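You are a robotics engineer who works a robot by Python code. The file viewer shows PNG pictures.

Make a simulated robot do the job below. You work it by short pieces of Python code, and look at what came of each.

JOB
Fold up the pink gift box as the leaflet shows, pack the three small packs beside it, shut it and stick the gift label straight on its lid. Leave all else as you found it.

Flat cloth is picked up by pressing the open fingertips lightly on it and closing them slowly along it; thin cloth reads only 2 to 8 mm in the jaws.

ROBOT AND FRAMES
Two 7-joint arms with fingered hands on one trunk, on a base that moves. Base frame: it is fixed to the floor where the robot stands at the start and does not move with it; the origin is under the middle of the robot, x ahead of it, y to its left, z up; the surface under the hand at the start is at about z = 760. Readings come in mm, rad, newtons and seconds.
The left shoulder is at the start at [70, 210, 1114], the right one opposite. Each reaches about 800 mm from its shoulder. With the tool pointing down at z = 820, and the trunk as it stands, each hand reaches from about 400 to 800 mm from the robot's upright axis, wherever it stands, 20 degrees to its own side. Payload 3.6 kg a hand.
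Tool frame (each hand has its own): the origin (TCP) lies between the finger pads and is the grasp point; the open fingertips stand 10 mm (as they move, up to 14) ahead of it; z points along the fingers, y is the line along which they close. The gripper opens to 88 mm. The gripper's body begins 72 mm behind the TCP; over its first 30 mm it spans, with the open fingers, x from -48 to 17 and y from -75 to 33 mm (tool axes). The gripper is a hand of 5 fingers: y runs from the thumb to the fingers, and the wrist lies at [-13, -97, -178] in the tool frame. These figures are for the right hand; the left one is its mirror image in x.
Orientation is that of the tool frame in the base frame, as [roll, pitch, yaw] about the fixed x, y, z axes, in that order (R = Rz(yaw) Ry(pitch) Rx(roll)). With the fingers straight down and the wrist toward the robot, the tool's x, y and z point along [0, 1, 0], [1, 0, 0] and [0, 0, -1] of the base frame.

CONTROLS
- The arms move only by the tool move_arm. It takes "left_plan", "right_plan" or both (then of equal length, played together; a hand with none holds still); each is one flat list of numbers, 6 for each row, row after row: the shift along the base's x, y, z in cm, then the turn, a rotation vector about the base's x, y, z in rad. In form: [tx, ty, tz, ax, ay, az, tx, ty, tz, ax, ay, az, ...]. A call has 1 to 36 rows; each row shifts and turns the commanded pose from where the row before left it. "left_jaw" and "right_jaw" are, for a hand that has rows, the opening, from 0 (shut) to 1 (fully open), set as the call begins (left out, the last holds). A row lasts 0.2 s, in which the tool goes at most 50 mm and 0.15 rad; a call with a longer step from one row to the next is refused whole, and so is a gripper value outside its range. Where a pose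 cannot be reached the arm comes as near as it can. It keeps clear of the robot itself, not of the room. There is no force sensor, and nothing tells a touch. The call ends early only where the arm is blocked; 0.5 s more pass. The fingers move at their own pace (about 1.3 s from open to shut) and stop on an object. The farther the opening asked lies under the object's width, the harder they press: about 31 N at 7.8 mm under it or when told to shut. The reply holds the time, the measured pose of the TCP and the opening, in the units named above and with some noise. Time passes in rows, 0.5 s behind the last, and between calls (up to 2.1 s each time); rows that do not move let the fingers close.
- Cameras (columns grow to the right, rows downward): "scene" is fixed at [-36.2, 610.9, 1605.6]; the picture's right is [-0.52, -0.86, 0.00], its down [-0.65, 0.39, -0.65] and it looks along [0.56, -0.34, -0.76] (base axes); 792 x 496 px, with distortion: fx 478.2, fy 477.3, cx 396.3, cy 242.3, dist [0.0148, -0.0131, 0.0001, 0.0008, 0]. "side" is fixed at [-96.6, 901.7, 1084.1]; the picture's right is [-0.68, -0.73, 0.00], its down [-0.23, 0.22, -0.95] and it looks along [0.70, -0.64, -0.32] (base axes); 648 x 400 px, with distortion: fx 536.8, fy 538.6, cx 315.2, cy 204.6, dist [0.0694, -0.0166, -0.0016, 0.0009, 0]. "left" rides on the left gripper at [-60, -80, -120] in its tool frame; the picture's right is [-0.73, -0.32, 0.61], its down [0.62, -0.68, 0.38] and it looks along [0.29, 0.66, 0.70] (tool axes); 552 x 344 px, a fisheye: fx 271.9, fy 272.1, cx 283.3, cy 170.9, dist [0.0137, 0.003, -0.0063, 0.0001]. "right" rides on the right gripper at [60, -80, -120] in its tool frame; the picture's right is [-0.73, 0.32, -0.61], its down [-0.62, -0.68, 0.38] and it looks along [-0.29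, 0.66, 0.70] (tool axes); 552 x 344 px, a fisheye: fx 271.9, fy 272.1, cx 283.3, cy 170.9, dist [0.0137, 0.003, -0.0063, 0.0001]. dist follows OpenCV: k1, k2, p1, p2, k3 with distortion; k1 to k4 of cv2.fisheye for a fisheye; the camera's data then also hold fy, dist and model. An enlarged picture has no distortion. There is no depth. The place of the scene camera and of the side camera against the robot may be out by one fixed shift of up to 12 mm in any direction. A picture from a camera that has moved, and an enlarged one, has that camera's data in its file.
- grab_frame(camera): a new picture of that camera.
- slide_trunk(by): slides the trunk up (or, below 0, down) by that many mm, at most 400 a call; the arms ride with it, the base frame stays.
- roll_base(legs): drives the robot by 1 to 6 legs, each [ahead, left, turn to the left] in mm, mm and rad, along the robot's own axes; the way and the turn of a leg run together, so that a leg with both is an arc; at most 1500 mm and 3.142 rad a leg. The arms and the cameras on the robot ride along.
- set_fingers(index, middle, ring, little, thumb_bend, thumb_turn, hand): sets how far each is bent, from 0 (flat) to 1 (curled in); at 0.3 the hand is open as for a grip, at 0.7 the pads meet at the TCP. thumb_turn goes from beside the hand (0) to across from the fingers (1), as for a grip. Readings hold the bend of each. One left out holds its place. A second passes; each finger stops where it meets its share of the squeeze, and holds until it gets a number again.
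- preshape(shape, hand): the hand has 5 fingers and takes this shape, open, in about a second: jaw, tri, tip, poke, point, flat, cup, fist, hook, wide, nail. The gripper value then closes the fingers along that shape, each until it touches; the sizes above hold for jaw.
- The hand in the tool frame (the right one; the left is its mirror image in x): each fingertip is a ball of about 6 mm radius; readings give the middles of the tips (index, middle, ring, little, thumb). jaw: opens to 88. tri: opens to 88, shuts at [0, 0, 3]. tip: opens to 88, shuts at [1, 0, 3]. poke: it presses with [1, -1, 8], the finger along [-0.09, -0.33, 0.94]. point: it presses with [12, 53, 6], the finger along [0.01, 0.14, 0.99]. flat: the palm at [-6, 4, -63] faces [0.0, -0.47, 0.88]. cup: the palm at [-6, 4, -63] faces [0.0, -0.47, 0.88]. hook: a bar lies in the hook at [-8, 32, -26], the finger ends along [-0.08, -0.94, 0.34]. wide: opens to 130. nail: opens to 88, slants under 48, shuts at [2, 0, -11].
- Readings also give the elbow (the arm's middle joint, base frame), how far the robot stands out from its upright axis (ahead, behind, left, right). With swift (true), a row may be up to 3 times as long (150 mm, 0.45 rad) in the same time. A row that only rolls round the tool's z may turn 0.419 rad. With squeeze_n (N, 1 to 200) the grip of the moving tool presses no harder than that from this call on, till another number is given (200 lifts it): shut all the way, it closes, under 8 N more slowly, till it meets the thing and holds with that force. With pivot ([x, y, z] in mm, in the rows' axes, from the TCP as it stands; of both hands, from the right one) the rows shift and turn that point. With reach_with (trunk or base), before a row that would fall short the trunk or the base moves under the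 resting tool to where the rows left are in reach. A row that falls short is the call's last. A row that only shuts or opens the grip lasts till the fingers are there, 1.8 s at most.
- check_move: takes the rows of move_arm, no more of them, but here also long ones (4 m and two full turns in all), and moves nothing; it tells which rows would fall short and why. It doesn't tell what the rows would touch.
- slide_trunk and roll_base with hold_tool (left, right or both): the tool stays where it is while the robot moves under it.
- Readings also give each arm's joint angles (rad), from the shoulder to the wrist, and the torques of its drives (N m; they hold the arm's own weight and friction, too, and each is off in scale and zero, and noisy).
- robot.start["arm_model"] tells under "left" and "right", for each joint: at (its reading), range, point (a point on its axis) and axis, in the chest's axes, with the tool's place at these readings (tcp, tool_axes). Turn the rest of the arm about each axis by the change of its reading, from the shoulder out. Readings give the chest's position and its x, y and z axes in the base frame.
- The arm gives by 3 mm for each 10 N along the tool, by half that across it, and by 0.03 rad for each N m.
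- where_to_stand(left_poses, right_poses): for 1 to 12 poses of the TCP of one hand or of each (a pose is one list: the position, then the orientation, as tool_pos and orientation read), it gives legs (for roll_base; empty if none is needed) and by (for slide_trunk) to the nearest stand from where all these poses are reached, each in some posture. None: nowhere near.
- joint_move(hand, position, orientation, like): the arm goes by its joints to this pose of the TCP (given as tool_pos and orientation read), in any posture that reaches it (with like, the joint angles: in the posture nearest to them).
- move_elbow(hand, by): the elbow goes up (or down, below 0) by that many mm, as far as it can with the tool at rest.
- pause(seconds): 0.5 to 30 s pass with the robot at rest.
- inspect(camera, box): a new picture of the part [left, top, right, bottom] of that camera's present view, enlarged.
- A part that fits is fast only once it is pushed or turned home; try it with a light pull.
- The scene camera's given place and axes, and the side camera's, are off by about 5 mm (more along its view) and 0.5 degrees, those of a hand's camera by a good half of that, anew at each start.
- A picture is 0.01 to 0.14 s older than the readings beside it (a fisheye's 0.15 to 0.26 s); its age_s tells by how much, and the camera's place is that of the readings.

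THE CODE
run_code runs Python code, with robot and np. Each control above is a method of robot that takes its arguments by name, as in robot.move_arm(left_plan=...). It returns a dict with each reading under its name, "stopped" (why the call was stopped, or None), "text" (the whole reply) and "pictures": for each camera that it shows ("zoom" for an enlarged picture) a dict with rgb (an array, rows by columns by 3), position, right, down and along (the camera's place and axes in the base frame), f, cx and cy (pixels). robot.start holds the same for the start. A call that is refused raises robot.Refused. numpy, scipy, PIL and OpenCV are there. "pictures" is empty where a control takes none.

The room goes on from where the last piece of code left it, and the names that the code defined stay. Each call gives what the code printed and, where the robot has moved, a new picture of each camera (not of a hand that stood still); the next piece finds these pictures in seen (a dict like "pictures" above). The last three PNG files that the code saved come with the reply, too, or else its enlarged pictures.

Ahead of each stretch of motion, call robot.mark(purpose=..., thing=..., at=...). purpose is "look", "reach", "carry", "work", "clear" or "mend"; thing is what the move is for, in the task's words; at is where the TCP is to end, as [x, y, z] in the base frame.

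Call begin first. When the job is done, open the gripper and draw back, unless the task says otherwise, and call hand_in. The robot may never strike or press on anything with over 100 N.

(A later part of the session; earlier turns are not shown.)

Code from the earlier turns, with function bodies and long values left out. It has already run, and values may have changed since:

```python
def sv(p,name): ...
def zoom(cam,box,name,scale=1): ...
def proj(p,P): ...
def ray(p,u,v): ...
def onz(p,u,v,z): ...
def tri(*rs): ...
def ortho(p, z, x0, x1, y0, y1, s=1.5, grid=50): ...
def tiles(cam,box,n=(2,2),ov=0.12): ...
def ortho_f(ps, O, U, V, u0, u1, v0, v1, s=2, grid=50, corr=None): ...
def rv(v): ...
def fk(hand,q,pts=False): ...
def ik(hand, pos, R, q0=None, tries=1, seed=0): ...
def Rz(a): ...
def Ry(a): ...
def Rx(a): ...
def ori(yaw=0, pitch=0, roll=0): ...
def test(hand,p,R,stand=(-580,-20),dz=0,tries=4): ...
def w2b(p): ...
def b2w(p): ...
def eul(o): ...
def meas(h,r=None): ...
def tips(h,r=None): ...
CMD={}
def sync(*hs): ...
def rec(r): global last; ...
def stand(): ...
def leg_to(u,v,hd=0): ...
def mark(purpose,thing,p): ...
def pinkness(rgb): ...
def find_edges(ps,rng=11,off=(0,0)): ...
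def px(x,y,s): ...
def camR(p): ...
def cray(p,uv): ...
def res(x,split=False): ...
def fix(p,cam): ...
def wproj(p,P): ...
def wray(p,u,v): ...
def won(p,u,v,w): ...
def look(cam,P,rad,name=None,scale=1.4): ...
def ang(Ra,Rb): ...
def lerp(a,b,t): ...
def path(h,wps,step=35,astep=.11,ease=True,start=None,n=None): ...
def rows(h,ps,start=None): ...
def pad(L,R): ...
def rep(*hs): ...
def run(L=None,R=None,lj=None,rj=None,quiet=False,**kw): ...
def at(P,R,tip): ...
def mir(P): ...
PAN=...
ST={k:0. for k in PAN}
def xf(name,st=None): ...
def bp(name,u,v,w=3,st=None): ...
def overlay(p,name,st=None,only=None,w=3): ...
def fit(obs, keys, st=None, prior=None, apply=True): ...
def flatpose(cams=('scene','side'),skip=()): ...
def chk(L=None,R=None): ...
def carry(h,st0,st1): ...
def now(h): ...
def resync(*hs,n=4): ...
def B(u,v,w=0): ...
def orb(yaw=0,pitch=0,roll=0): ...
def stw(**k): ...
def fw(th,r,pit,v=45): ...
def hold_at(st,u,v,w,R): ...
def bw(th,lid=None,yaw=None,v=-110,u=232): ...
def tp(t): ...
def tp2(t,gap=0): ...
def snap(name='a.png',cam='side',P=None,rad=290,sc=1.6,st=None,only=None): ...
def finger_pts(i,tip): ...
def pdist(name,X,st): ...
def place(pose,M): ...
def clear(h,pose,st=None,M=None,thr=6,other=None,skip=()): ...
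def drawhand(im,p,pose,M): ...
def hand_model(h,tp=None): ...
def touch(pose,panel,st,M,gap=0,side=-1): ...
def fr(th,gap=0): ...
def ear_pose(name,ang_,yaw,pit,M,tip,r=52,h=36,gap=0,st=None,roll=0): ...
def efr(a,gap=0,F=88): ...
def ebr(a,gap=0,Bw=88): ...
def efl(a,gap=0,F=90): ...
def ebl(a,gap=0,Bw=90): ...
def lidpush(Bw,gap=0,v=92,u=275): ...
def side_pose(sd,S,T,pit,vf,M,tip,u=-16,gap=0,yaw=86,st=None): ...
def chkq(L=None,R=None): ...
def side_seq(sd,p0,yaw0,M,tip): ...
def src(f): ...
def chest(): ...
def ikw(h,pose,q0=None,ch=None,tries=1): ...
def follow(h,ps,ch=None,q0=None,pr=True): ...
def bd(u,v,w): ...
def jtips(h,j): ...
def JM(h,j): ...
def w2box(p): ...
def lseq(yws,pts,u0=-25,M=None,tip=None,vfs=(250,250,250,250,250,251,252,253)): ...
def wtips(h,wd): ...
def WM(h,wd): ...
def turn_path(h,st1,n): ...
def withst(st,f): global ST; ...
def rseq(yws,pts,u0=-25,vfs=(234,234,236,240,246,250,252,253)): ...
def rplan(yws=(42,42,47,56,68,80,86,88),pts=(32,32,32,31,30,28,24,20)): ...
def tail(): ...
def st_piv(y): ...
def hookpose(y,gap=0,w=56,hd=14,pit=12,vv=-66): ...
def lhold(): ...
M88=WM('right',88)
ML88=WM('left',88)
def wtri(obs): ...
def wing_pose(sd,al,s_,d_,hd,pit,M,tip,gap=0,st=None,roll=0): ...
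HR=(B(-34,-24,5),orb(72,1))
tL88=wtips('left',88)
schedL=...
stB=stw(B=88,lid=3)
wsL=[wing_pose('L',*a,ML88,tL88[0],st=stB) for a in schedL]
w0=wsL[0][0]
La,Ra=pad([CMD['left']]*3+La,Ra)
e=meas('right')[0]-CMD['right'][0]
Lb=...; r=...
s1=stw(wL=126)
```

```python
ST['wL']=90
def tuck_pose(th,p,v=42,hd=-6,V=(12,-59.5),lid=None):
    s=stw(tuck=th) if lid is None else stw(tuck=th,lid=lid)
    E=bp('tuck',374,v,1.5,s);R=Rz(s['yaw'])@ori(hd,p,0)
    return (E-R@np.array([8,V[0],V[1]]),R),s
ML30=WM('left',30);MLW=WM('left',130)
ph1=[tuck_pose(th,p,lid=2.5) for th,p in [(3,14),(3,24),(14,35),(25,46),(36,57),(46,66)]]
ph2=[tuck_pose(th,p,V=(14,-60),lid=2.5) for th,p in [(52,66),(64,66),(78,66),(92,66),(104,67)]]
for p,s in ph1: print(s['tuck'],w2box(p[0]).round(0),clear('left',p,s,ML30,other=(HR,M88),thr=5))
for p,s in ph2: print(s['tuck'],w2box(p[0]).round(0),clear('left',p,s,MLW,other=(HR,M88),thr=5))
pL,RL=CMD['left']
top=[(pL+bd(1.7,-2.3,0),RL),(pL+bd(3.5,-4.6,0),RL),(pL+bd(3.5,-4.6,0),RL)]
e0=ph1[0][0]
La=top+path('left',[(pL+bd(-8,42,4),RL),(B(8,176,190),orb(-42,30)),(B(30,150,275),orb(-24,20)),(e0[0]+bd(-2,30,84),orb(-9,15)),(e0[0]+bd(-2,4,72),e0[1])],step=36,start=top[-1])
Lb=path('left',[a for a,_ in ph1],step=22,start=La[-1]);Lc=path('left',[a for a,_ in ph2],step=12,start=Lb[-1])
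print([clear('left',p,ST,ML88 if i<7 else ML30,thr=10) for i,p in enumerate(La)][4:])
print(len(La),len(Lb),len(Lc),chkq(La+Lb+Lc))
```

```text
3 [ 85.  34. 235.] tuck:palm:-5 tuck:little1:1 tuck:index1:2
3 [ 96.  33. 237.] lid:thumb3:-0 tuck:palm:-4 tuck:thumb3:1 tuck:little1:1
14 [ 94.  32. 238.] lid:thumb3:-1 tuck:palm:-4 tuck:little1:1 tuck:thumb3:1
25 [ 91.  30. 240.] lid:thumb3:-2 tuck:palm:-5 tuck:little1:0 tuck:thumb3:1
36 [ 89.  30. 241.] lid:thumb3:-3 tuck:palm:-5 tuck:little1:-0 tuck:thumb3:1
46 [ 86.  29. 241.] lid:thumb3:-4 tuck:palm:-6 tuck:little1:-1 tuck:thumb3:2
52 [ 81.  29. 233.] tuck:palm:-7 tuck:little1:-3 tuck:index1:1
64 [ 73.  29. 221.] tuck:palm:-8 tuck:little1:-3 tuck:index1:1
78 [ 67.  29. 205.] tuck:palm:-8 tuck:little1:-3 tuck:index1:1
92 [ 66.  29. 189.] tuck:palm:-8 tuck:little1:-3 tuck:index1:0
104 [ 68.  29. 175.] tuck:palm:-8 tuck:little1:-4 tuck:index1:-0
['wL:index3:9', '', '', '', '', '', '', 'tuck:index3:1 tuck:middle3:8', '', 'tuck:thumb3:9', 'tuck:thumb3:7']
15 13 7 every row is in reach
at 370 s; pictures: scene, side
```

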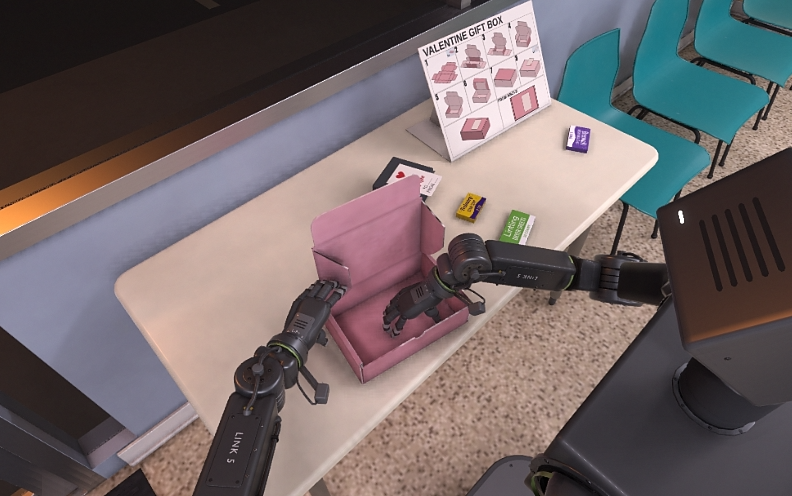

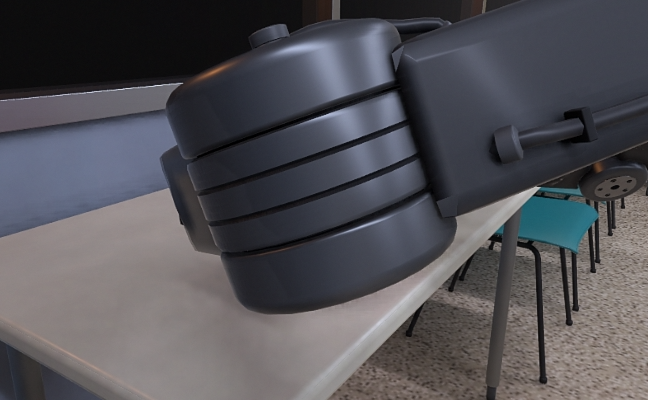

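```python
e0=tuck_pose(3,14,hd=-3,V=(12,-58),lid=2.5)[0]
La=top+path('left',[(pL+bd(-8,42,4),RL),(B(14,178,190),orb(-42,30)),(B(44,150,290),orb(-22,20)),(e0[0]+bd(-4,45,88),orb(-7,15)),(e0[0]+bd(-6,3,76),e0[1])],step=36,start=top[-1])
print([clear('left',p,ST,ML88,thr=12) for i,p in enumerate(La)][4:])
t=chkq(La);print(len(La),t)
if 'every' in t:
    mark('work','left lid wing of the pink gift box',top[-1][0])
    r=run(La)
    ps_=snap('a.png','scene',P=B(50,20,190),rad=230,sc=1.5)
    pl_=snap('c.png','left',P=B(70,30,230),rad=150,sc=1.4)
    pr_=snap('b.png','right',P=B(50,100,140),rad=130,sc=1.4)
```

```text
['wL:index3:9', '', '', '', '', '', '', '', '', '', '']
15 every row is in reach
left pos [ 28.8  -3.1 311.8] err [ 0.   0.2 -0.8] aerr [ 0.2 -0.  -0.1] w 87.3 q [ 2.35  0.31 -2.2   1.78  1.29 -0.77  1.44] tq [11.17, 0.93, 4.68, -3.34, -0.4, 0.18, 0.0]
   tips(tool) [[-5.8, 45.9, 2.9], [8.4, 50.4, 4.3], [22.8, 50.2, 0.3], [36.0, 48.0, -16.5], [-0.1, -51.7, 1.0]] bend [0.32, 0.3, 0.3, 0.3, 0.29, 0.97]
   tips(W) [[71.2, -19.8, 320.1], [79.3, -7.2, 319.8], [81.7, 7.0, 323.7], [78.9, 21.3, 339.5], [-19.6, 9.1, 298.4]]
at 375 s; pictures: scene, left, side, a.png, c.png, b.png
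```

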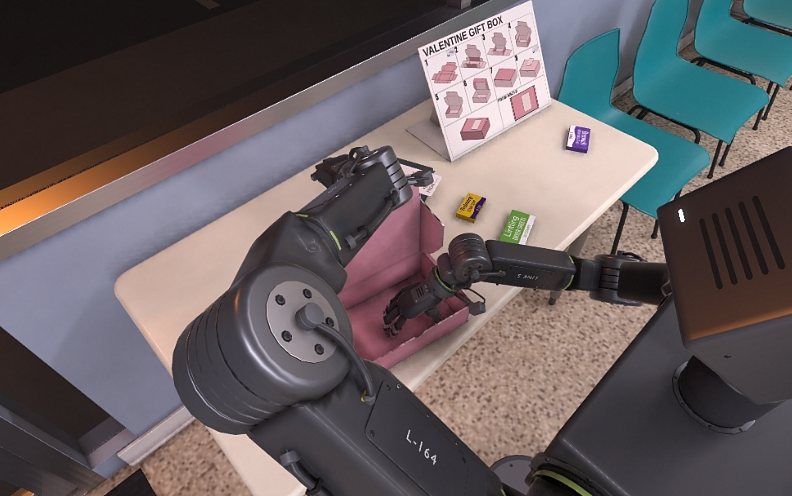

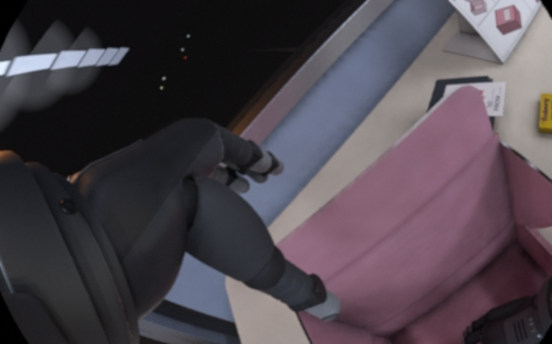

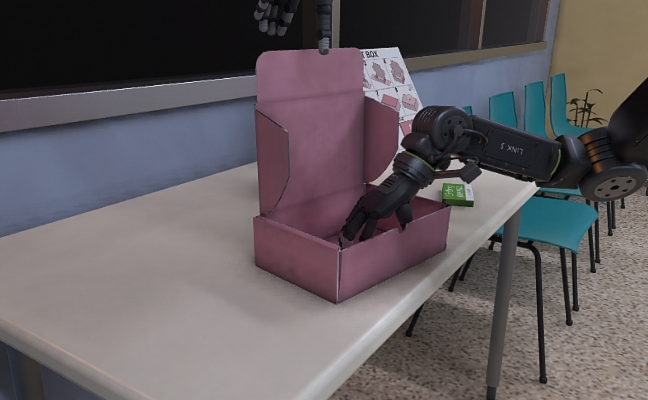

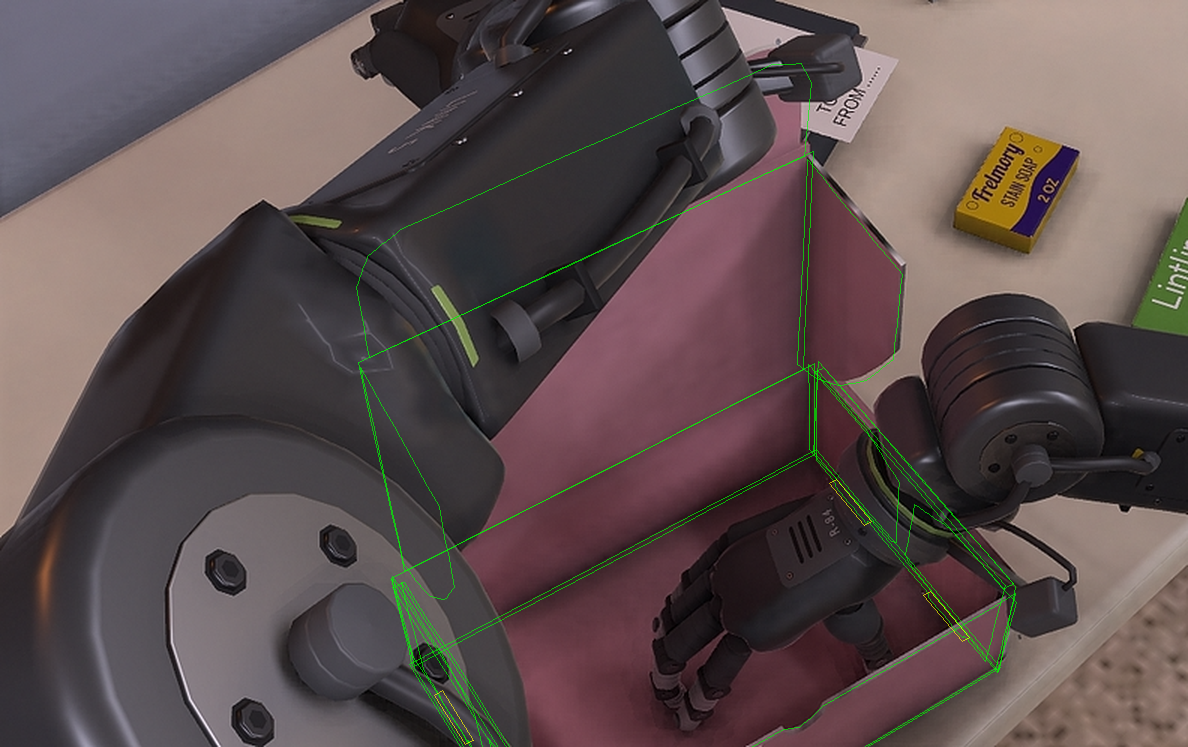

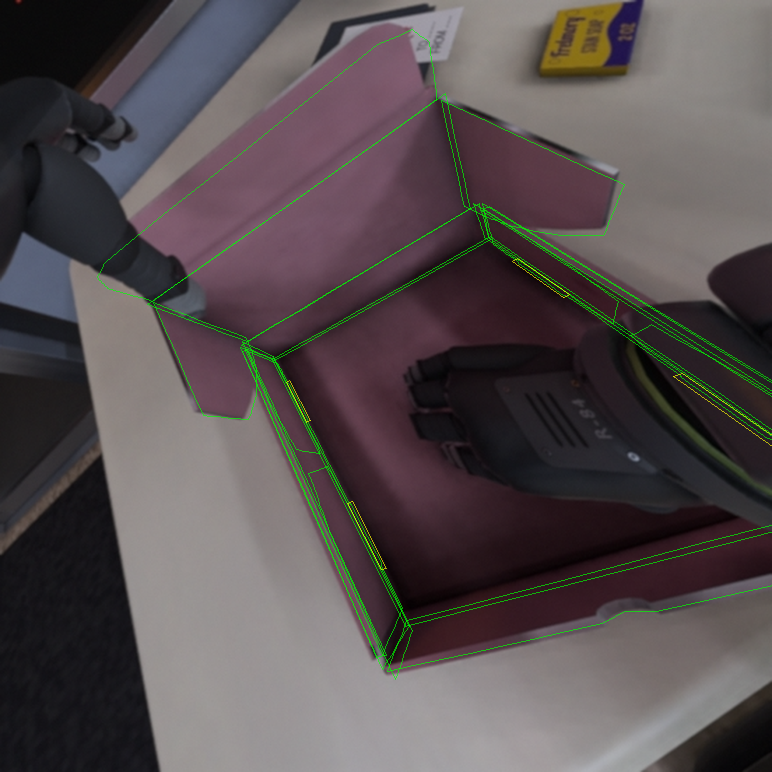

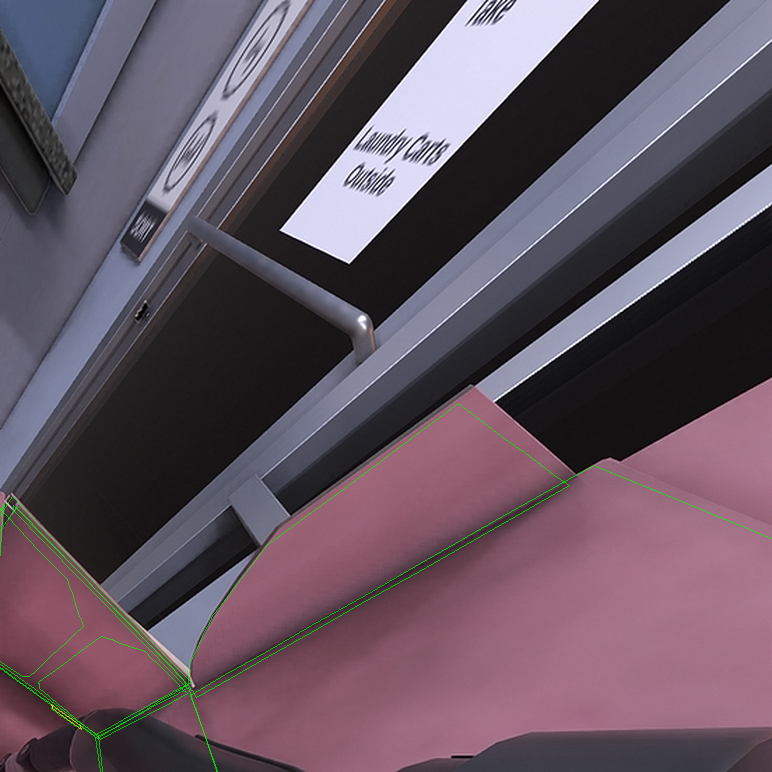

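```python
pd_=snap('a.png','side',P=B(70,10,220),rad=170,sc=1.8)
pl_=snap('c.png','left',P=B(80,-30,270),rad=95,sc=1.6)
```

```text
at 375 s; pictures: a.png, c.png
```

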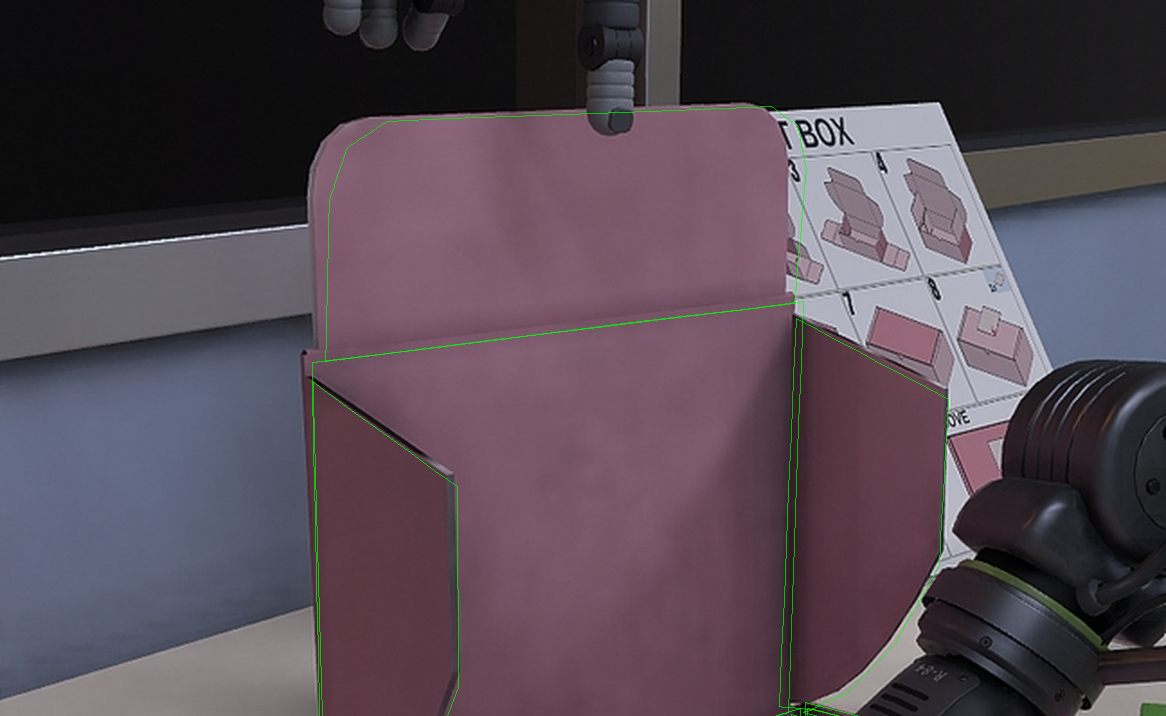

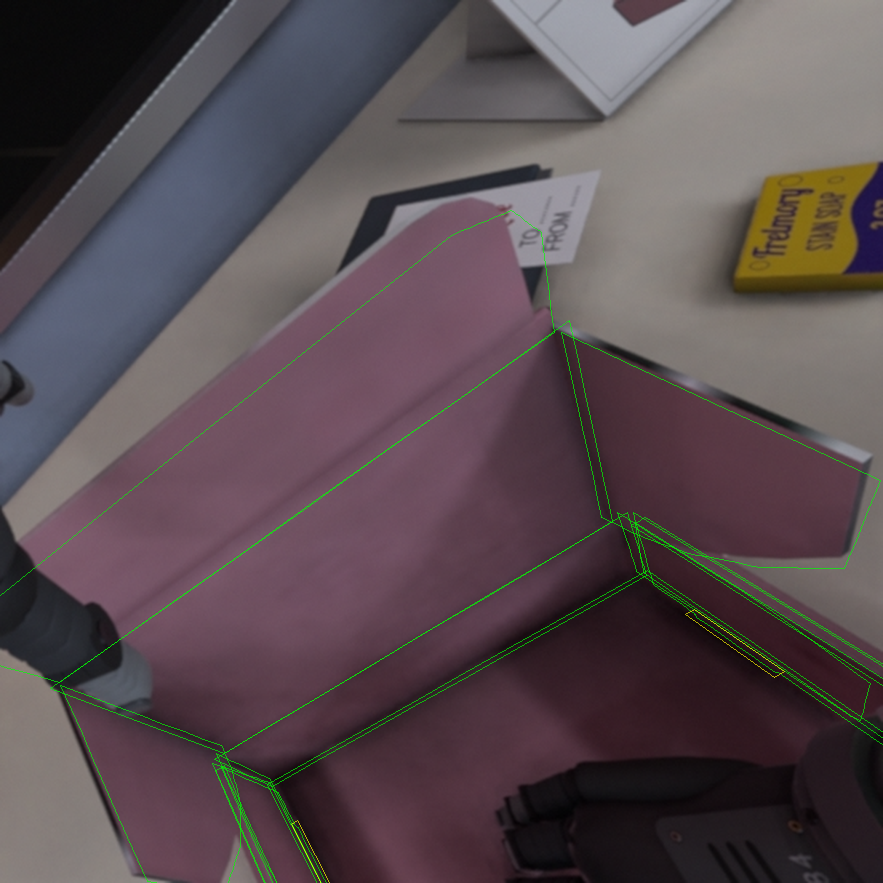

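```python
def xf(name,st=None):
    st=st or ST;par,hp,ax,_=PAN[name]
    if par is None: return Rz(st['yaw'])@Ry(st['ry'])@Rx(st['rx']),np.array([st['u'],st['v'],st['w']])
    R,t=xf(par,st);Ri=rv(np.array([ax[0],ax[1],0.])*np.radians(st[name]));p=np.array([hp[0],hp[1],3.])
    return R@Ri,t+R@(p-Ri@p)
for k,hv in (('wL',111.3),('wR',-111.3),('PL',196),('PR',-196),('IL',200),('IR',-200)):
    par,hp,ax,poly=PAN[k];PAN[k]=(par,(0,hv),ax,poly)
for q in [(20,541),(230,367),(440,203)]: print(q,w2box(won(pl_,*q,298)).round(1))
pd2=look('side',B(0,0,90),215,'b.png',1.9)
ST['tuck']=0
fit([(pd_,(446,474),'wL',(277,176,0)),(pd_,(946,388),'wR',(277,-176,3)),(pl_,(865,462),'wR',(277,-176,3)),(pl_,(133,873),'wL',(277,176,0)),(pd_,(446,684),'wL',(218,176,0)),(pl_,(847,553),'wR',(218,-176,3)),(pd_,(309,377),'wL',(299.5,112,0)),(pl_,(556,329),'wR',(299.5,-112,3))],['lid','wL','wR'])
overlay(pd_,'a.png');overlay(pd2,'b.png');overlay(pl_,'c.png')
print(w2box(bp('tuck',374,0,0)).round(1))
```

```text
(20, 541) [ 88.2  61.3 298. ]
(230, 367) [ 88.5 -26.3 298. ]
(440, 203) [ 85.8 -91.9 298. ]
{'lid': 2.0, 'wL': 89.9, 'wR': 81.3} res [0.8 0.7 1.6 1.3 1.8 1.6 3.1 1.3]
[ 92.1  -0.  297.2]
at 375 s; pictures: a.png, b.png, c.png
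```

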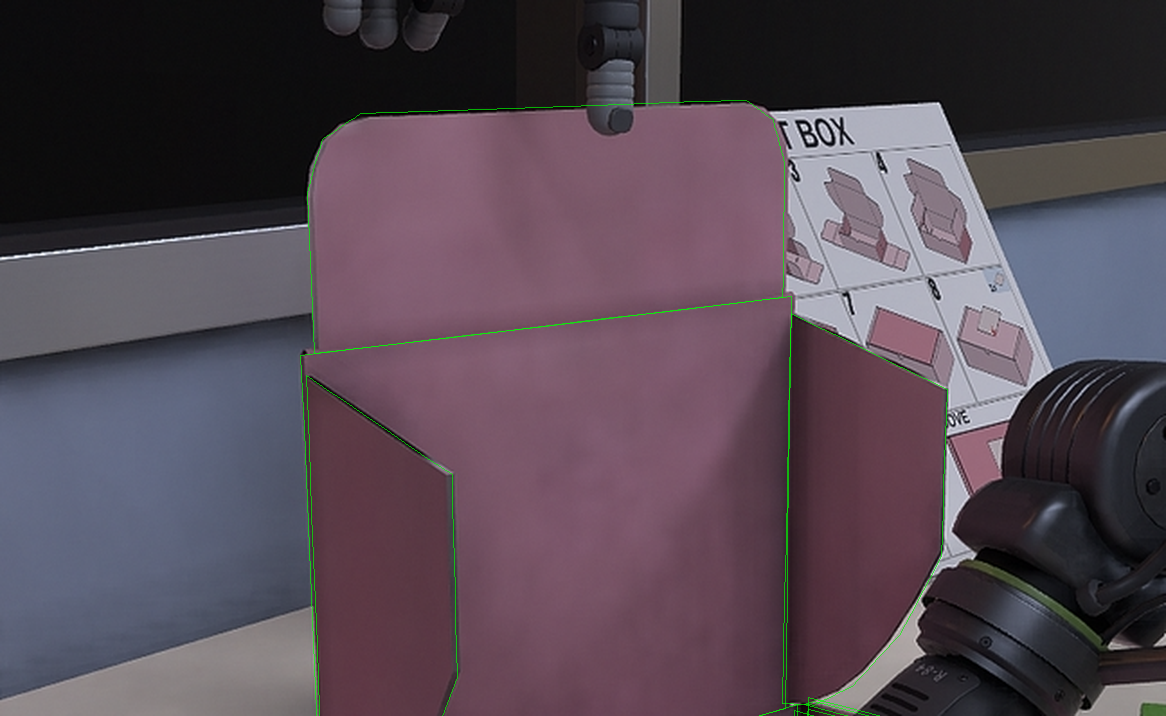

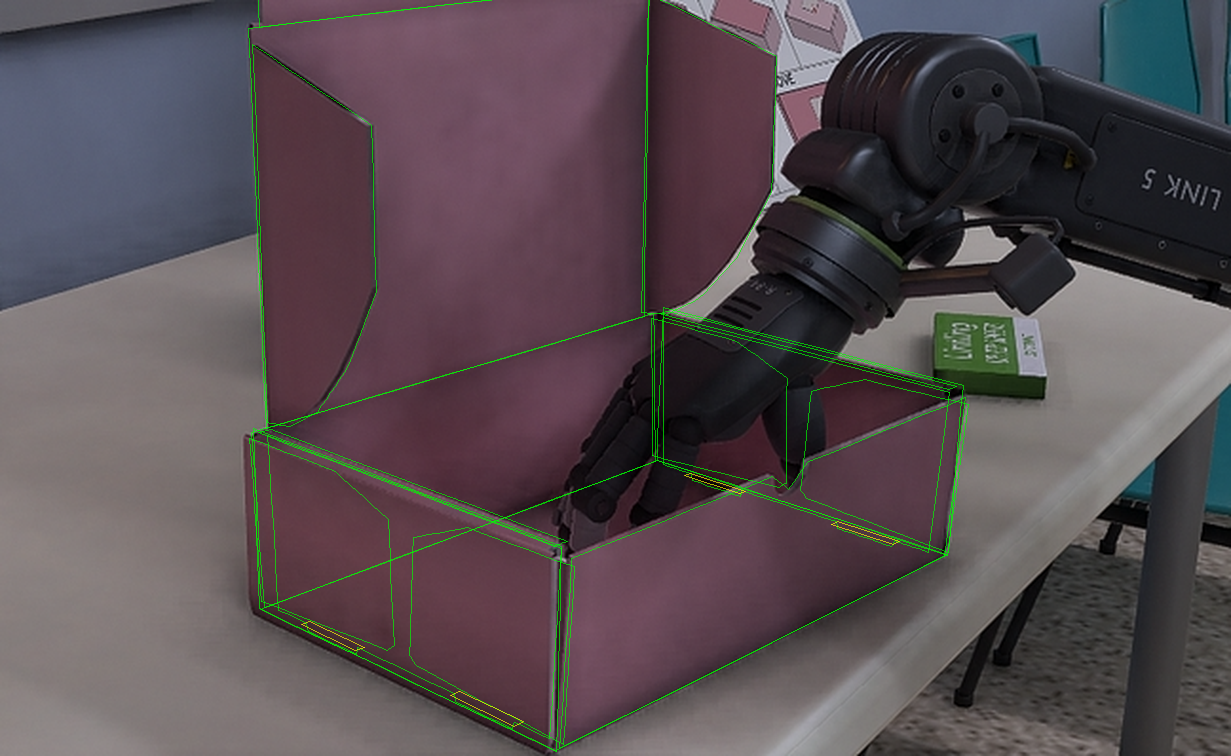

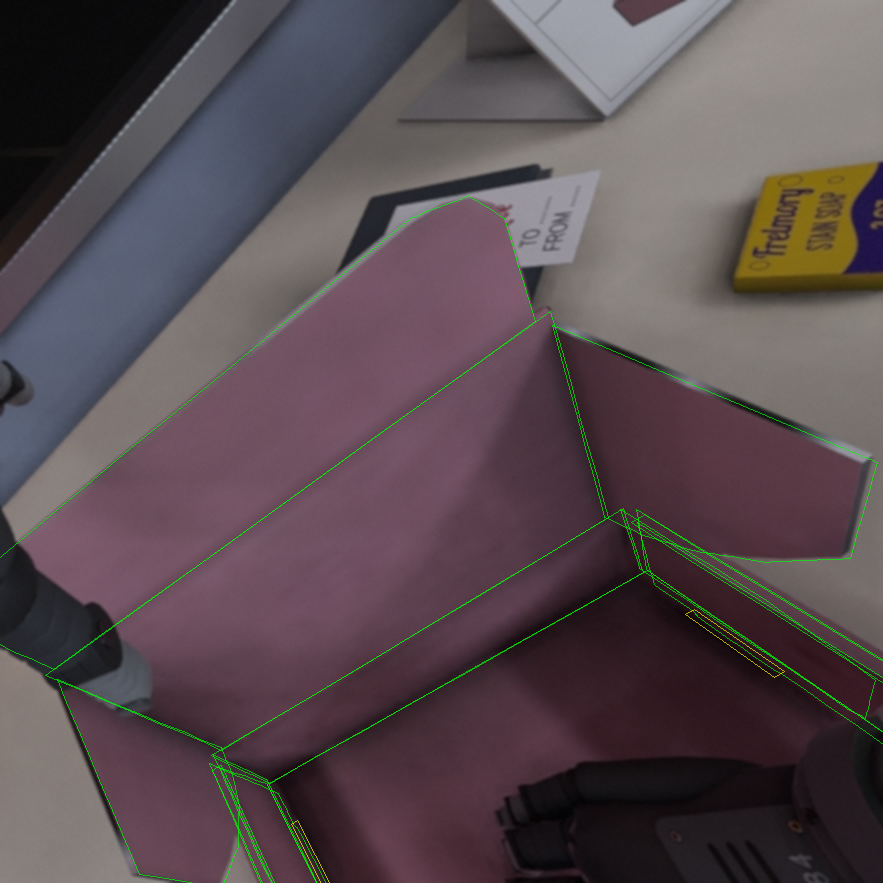

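```python
ph1=[tuck_pose(th,p,hd=-3,V=(12,-58),lid=2) for th,p in [(0,14),(1,23),(13,35),(25,46),(36,57),(46,66)]]
Lb=path('left',[a for a,_ in ph1[:1]],step=17,ease=False)+path('left',[a for a,_ in ph1[1:]],astep=.085,start=ph1[0][0])
print([clear('left',p,ST,ML30,thr=8) for p in Lb[:5]])
ph2=[tuck_pose(th,p,hd=-3,V=(14,-59),lid=2) for th,p in [(52,66),(64,66),(78,66),(92,66),(104,67)]]
Lc=path('left',[a for a,_ in ph2],step=12,start=Lb[-1])
t=chkq(Lb+Lc);print(len(Lb),t)
if 'every' in t:
    mark('work','tuck flap of the pink gift box',Lb[-1][0])
    r=run(Lb,lj=30/130);rep('right')
    s1=ph1[-1][1]
    pd_=snap('a.png','side',P=B(50,10,220),rad=170,sc=1.8,st=s1)
    ps_=snap('b.png','scene',P=B(50,0,220),rad=200,sc=1.5,st=s1)
    pl_=snap('c.png','left',P=B(60,-10,250),rad=120,sc=1.5,st=s1)
```

```text
['tuck:index3:5 tuck:middle3:6 tuck:ring3:7', 'tuck:little3:7 tuck:index3:8', '', 'tuck:index1:7 tuck:little1:7', 'tuck:palm:-3 tuck:little1:1 tuck:index1:3']
17 every row is in reach
left pos [ 33.1 -11.1 247.6] err [-3.  -0.9  3.6] aerr [ 0.6  0.2 -0. ] w 28.5 q [ 1.55  0.47 -1.96  1.99 -0.49 -1.41  1.98] tq [9.98, -0.16, 4.51, 0.16, -0.02, -0.31, 0.15]
   tips(tool) [[-4.8, 19.8, 3.1], [9.4, 21.8, 3.2], [22.7, 21.3, -0.1], [34.8, 24.4, -9.9], [-0.6, -22.0, 2.5]] bend [0.57, 0.57, 0.57, 0.55, 0.57, 1.0]
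   tips(W) [[42.5, -18.6, 264.4], [46.9, -5.0, 266.3], [47.0, 8.6, 267.3], [42.5, 22.2, 274.3], [26.4, -9.8, 226.5]]
right pos [-93.7 -40.5  11.1] err [0.6 0.7 6.1] aerr [ 0.5 -0.5  0. ] w 81.9 q [ 0.48  0.49 -0.76  1.92 -2.31  1.22  2.95] tq [3.63, 2.35, 0.63, -1.25, -0.35, 1.03, -0.09]
   tips(tool) [[5.4, 47.6, 3.4], [-8.8, 50.4, 2.6], [-23.0, 50.0, 0.3], [-36.1, 49.0, -17.3], [0.3, -48.8, 1.3]] bend [0.31, 0.3, 0.3, 0.3, 0.35, 0.97]
   tips(W) [[-75.2, 3.8, 9.1], [-61.5, -0.7, 10.0], [-49.3, -8.0, 12.3], [-38.6, -15.6, 29.9], [-117.6, -83.0, 8.4]]
at 379 s; pictures: scene, left, side, a.png, b.png, c.png
```

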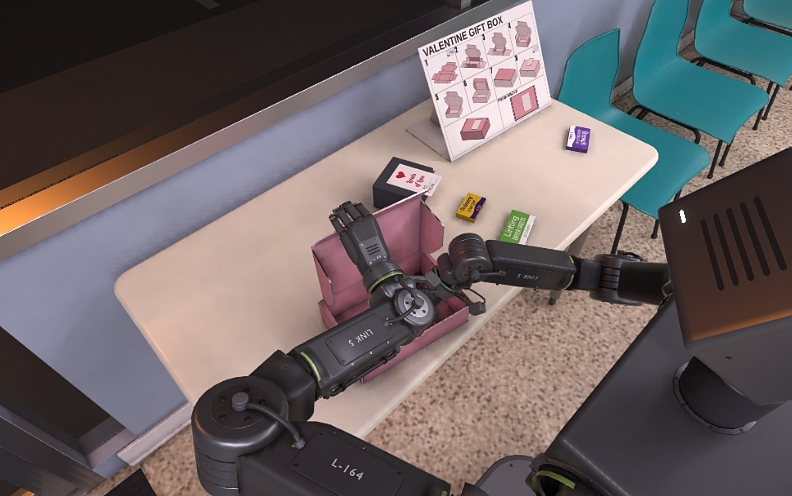

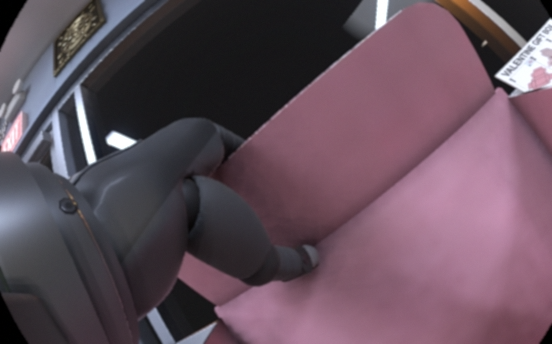

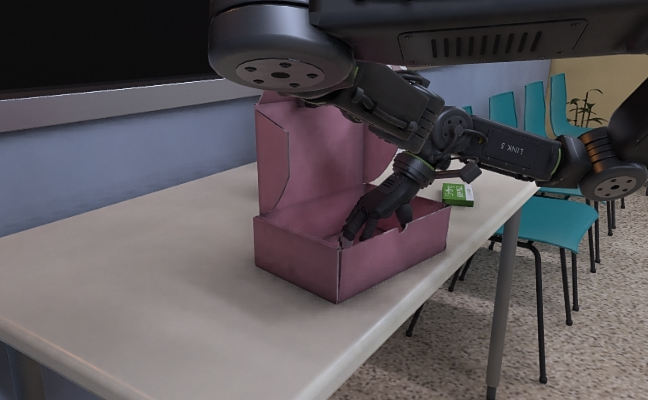

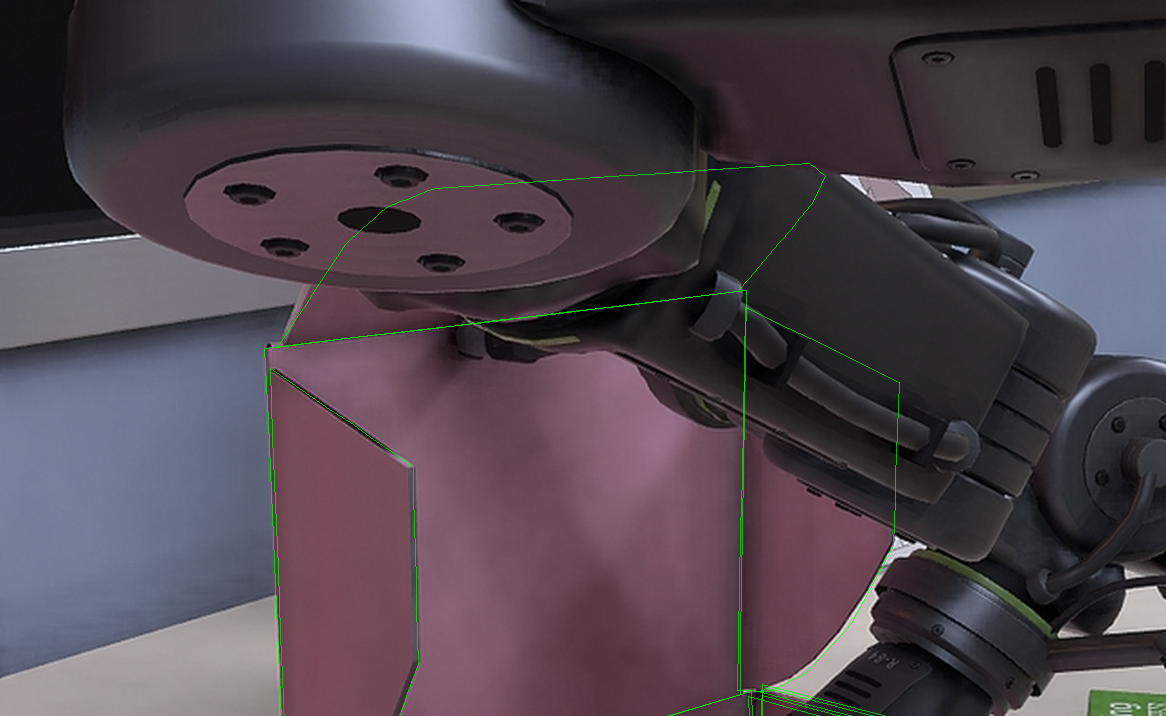

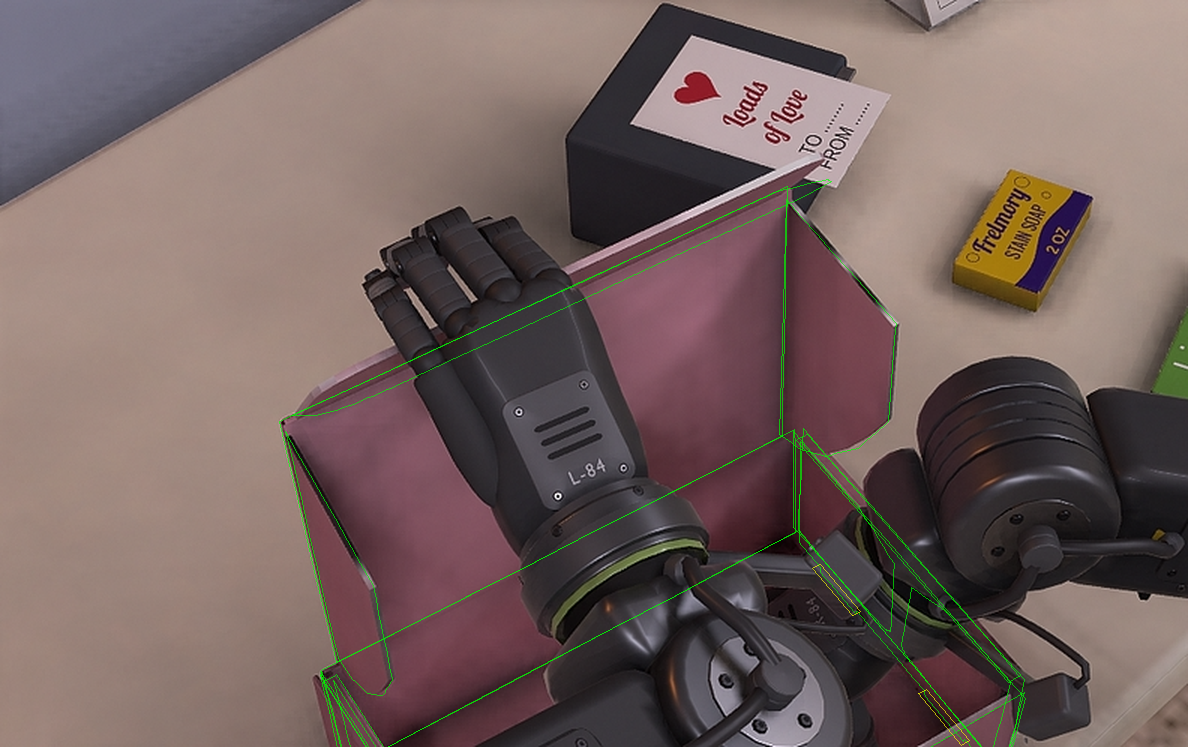

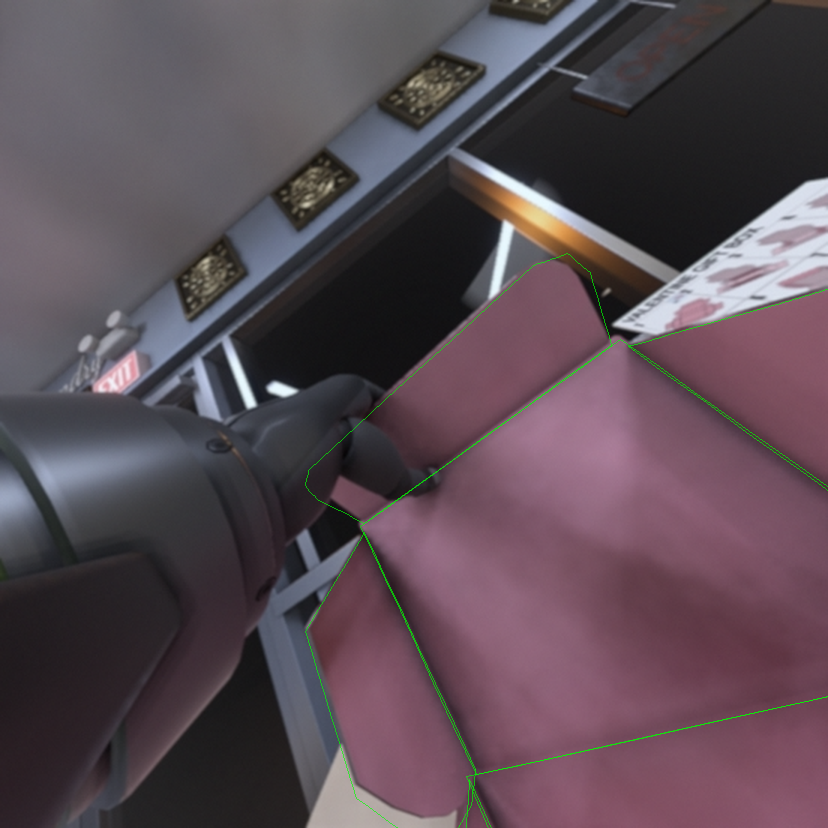

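```python
best=[]
for th in np.arange(30,48,1.):
    s=stw(tuck=th);e=0
    for q in [(640,232),(740,184),(805,154)]:
        o,d=wray(ps_,*q);a=bp('tuck',374,0,0,s);t=Rz(ST['yaw'])@np.array([0,1.,0]);n=np.cross(d,t);e+=abs((a-o)@n/np.linalg.norm(n))
    best.append((e/3,th))
print(min(best));ST['tuck']=min(best)[1]
pm,Rm=meas('left');print('edge in tool (meas)',(Rm.T@(bp('tuck',374,42,1.5)-pm)).round(1),'in cmd',(CMD['left'][1].T@(bp('tuck',374,42,1.5)-CMD['left'][0])).round(1))
Vc=(CMD['left'][1].T@(bp('tuck',374,42,1.5)-CMD['left'][0]))[1:]
ph2=[tuck_pose(th,p,hd=hd,V=V,lid=2) for th,p,hd,V in [(43,66,-3,Vc),(52,65,-4,Vc),(64,64,-5,Vc+[0,.5]),(78,63,-6,Vc+[0,1]),(92,63,-6,Vc+[0,1.5]),(102,64,-6,Vc+[0,2])]]
for p,s in ph2: print(s['tuck'],w2box(p[0]).round(0),clear('left',p,s,MLW,other=(meas('right'),M88),thr=4,skip=()))
Lc=[CMD['left']]+path('left',[a for a,_ in ph2],step=10)
print(len(Lc),chkq(Lc))
```

```text
(np.float64(0.3033444773600275), np.float64(37.0))
edge in tool (meas) [ 10.3  19.1 -49.2] in cmd [  8.4  21.6 -53. ]
43 [ 82.  32. 240.] tuck:palm:-1 tuck:little1:-0 tuck:index1:0
52 [ 74.  31. 231.] tuck:palm:-1 tuck:little1:-1 tuck:middle1:-0
64 [ 64.  31. 219.] tuck:little1:-1 tuck:palm:-0 tuck:middle1:0
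78 [ 57.  30. 203.] tuck:little1:-1 tuck:ring1:0 tuck:palm:0
92 [ 54.  30. 187.] tuck:little1:-1 tuck:ring1:0 tuck:palm:0
102 [ 55.  30. 176.] tuck:little1:-0 tuck:ring1:1 tuck:palm:1
10 every row is in reach
at 379 s; pictures: scene, side
```

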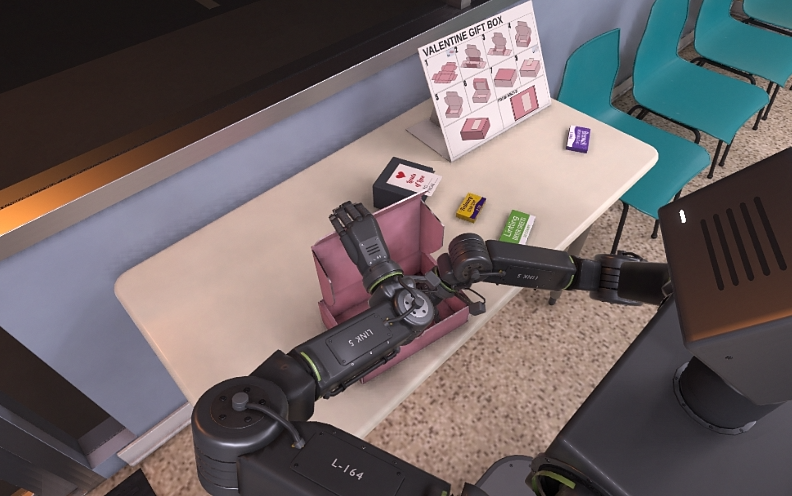

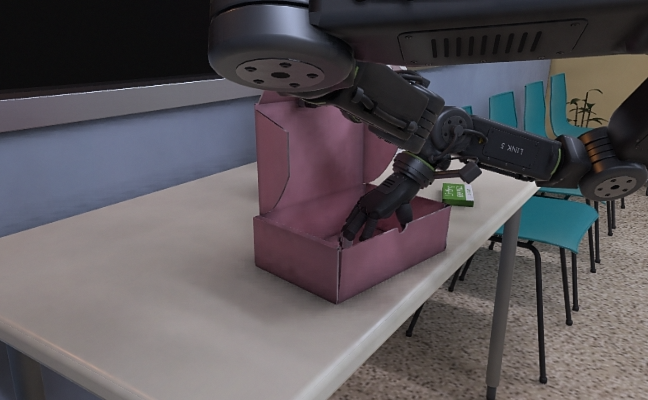

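```python
r=run(Lc,lj=1.0);rep('right')
s1=ph2[-1][1]
pd_=snap('a.png','side',P=B(50,10,200),rad=170,sc=1.6,st=s1)
ps_=snap('b.png','scene',P=B(50,0,200),rad=200,sc=1.5,st=s1)
pl_=snap('c.png','left',P=B(60,-30,200),rad=120,sc=1.4,st=s1)
```

```text
left pos [  1.   -4.2 177.7] err [-2.6  0.9  1.9] aerr [ 0.  -0.6  0.2] w 129.3 q [ 1.19  0.56 -1.8   1.99 -0.77 -1.3   1.88] tq [9.08, -0.54, 4.59, 2.05, -0.11, 0.21, -0.01]
   tips(tool) [[-5.1, 68.8, -11.4], [10.7, 70.5, -11.7], [23.1, 72.3, -14.1], [38.7, 64.4, -31.6], [-0.3, -70.8, -13.0]] bend [0.15, 0.15, 0.12, 0.0, 0.0, 1.0]
   tips(W) [[17.9, -14.9, 244.7], [22.9, 0.1, 246.4], [25.2, 12.3, 249.1], [11.3, 32.8, 249.6], [-39.4, 7.9, 119.4]]
right pos [-93.6 -40.2  11. ] err [0.7 1.  6. ] aerr [ 0.5 -0.6  0. ] w 81.9 q [ 0.48  0.49 -0.76  1.92 -2.31  1.22  2.95] tq [3.92, 2.7, 0.76, -0.78, -0.25, 0.98, -0.05]
   tips(tool) [[5.4, 47.6, 3.4], [-9.2, 49.7, 3.3], [-23.0, 50.0, 0.3], [-36.1, 49.0, -17.3], [0.0, -49.5, 1.0]] bend [0.31, 0.3, 0.3, 0.3, 0.35, 0.97]
   tips(W) [[-75.2, 4.1, 9.1], [-61.4, -1.2, 9.3], [-49.2, -7.7, 12.4], [-38.6, -15.4, 30.0], [-117.6, -83.4, 8.5]]
at 382 s; pictures: scene, left, side, a.png, b.png, c.png
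```

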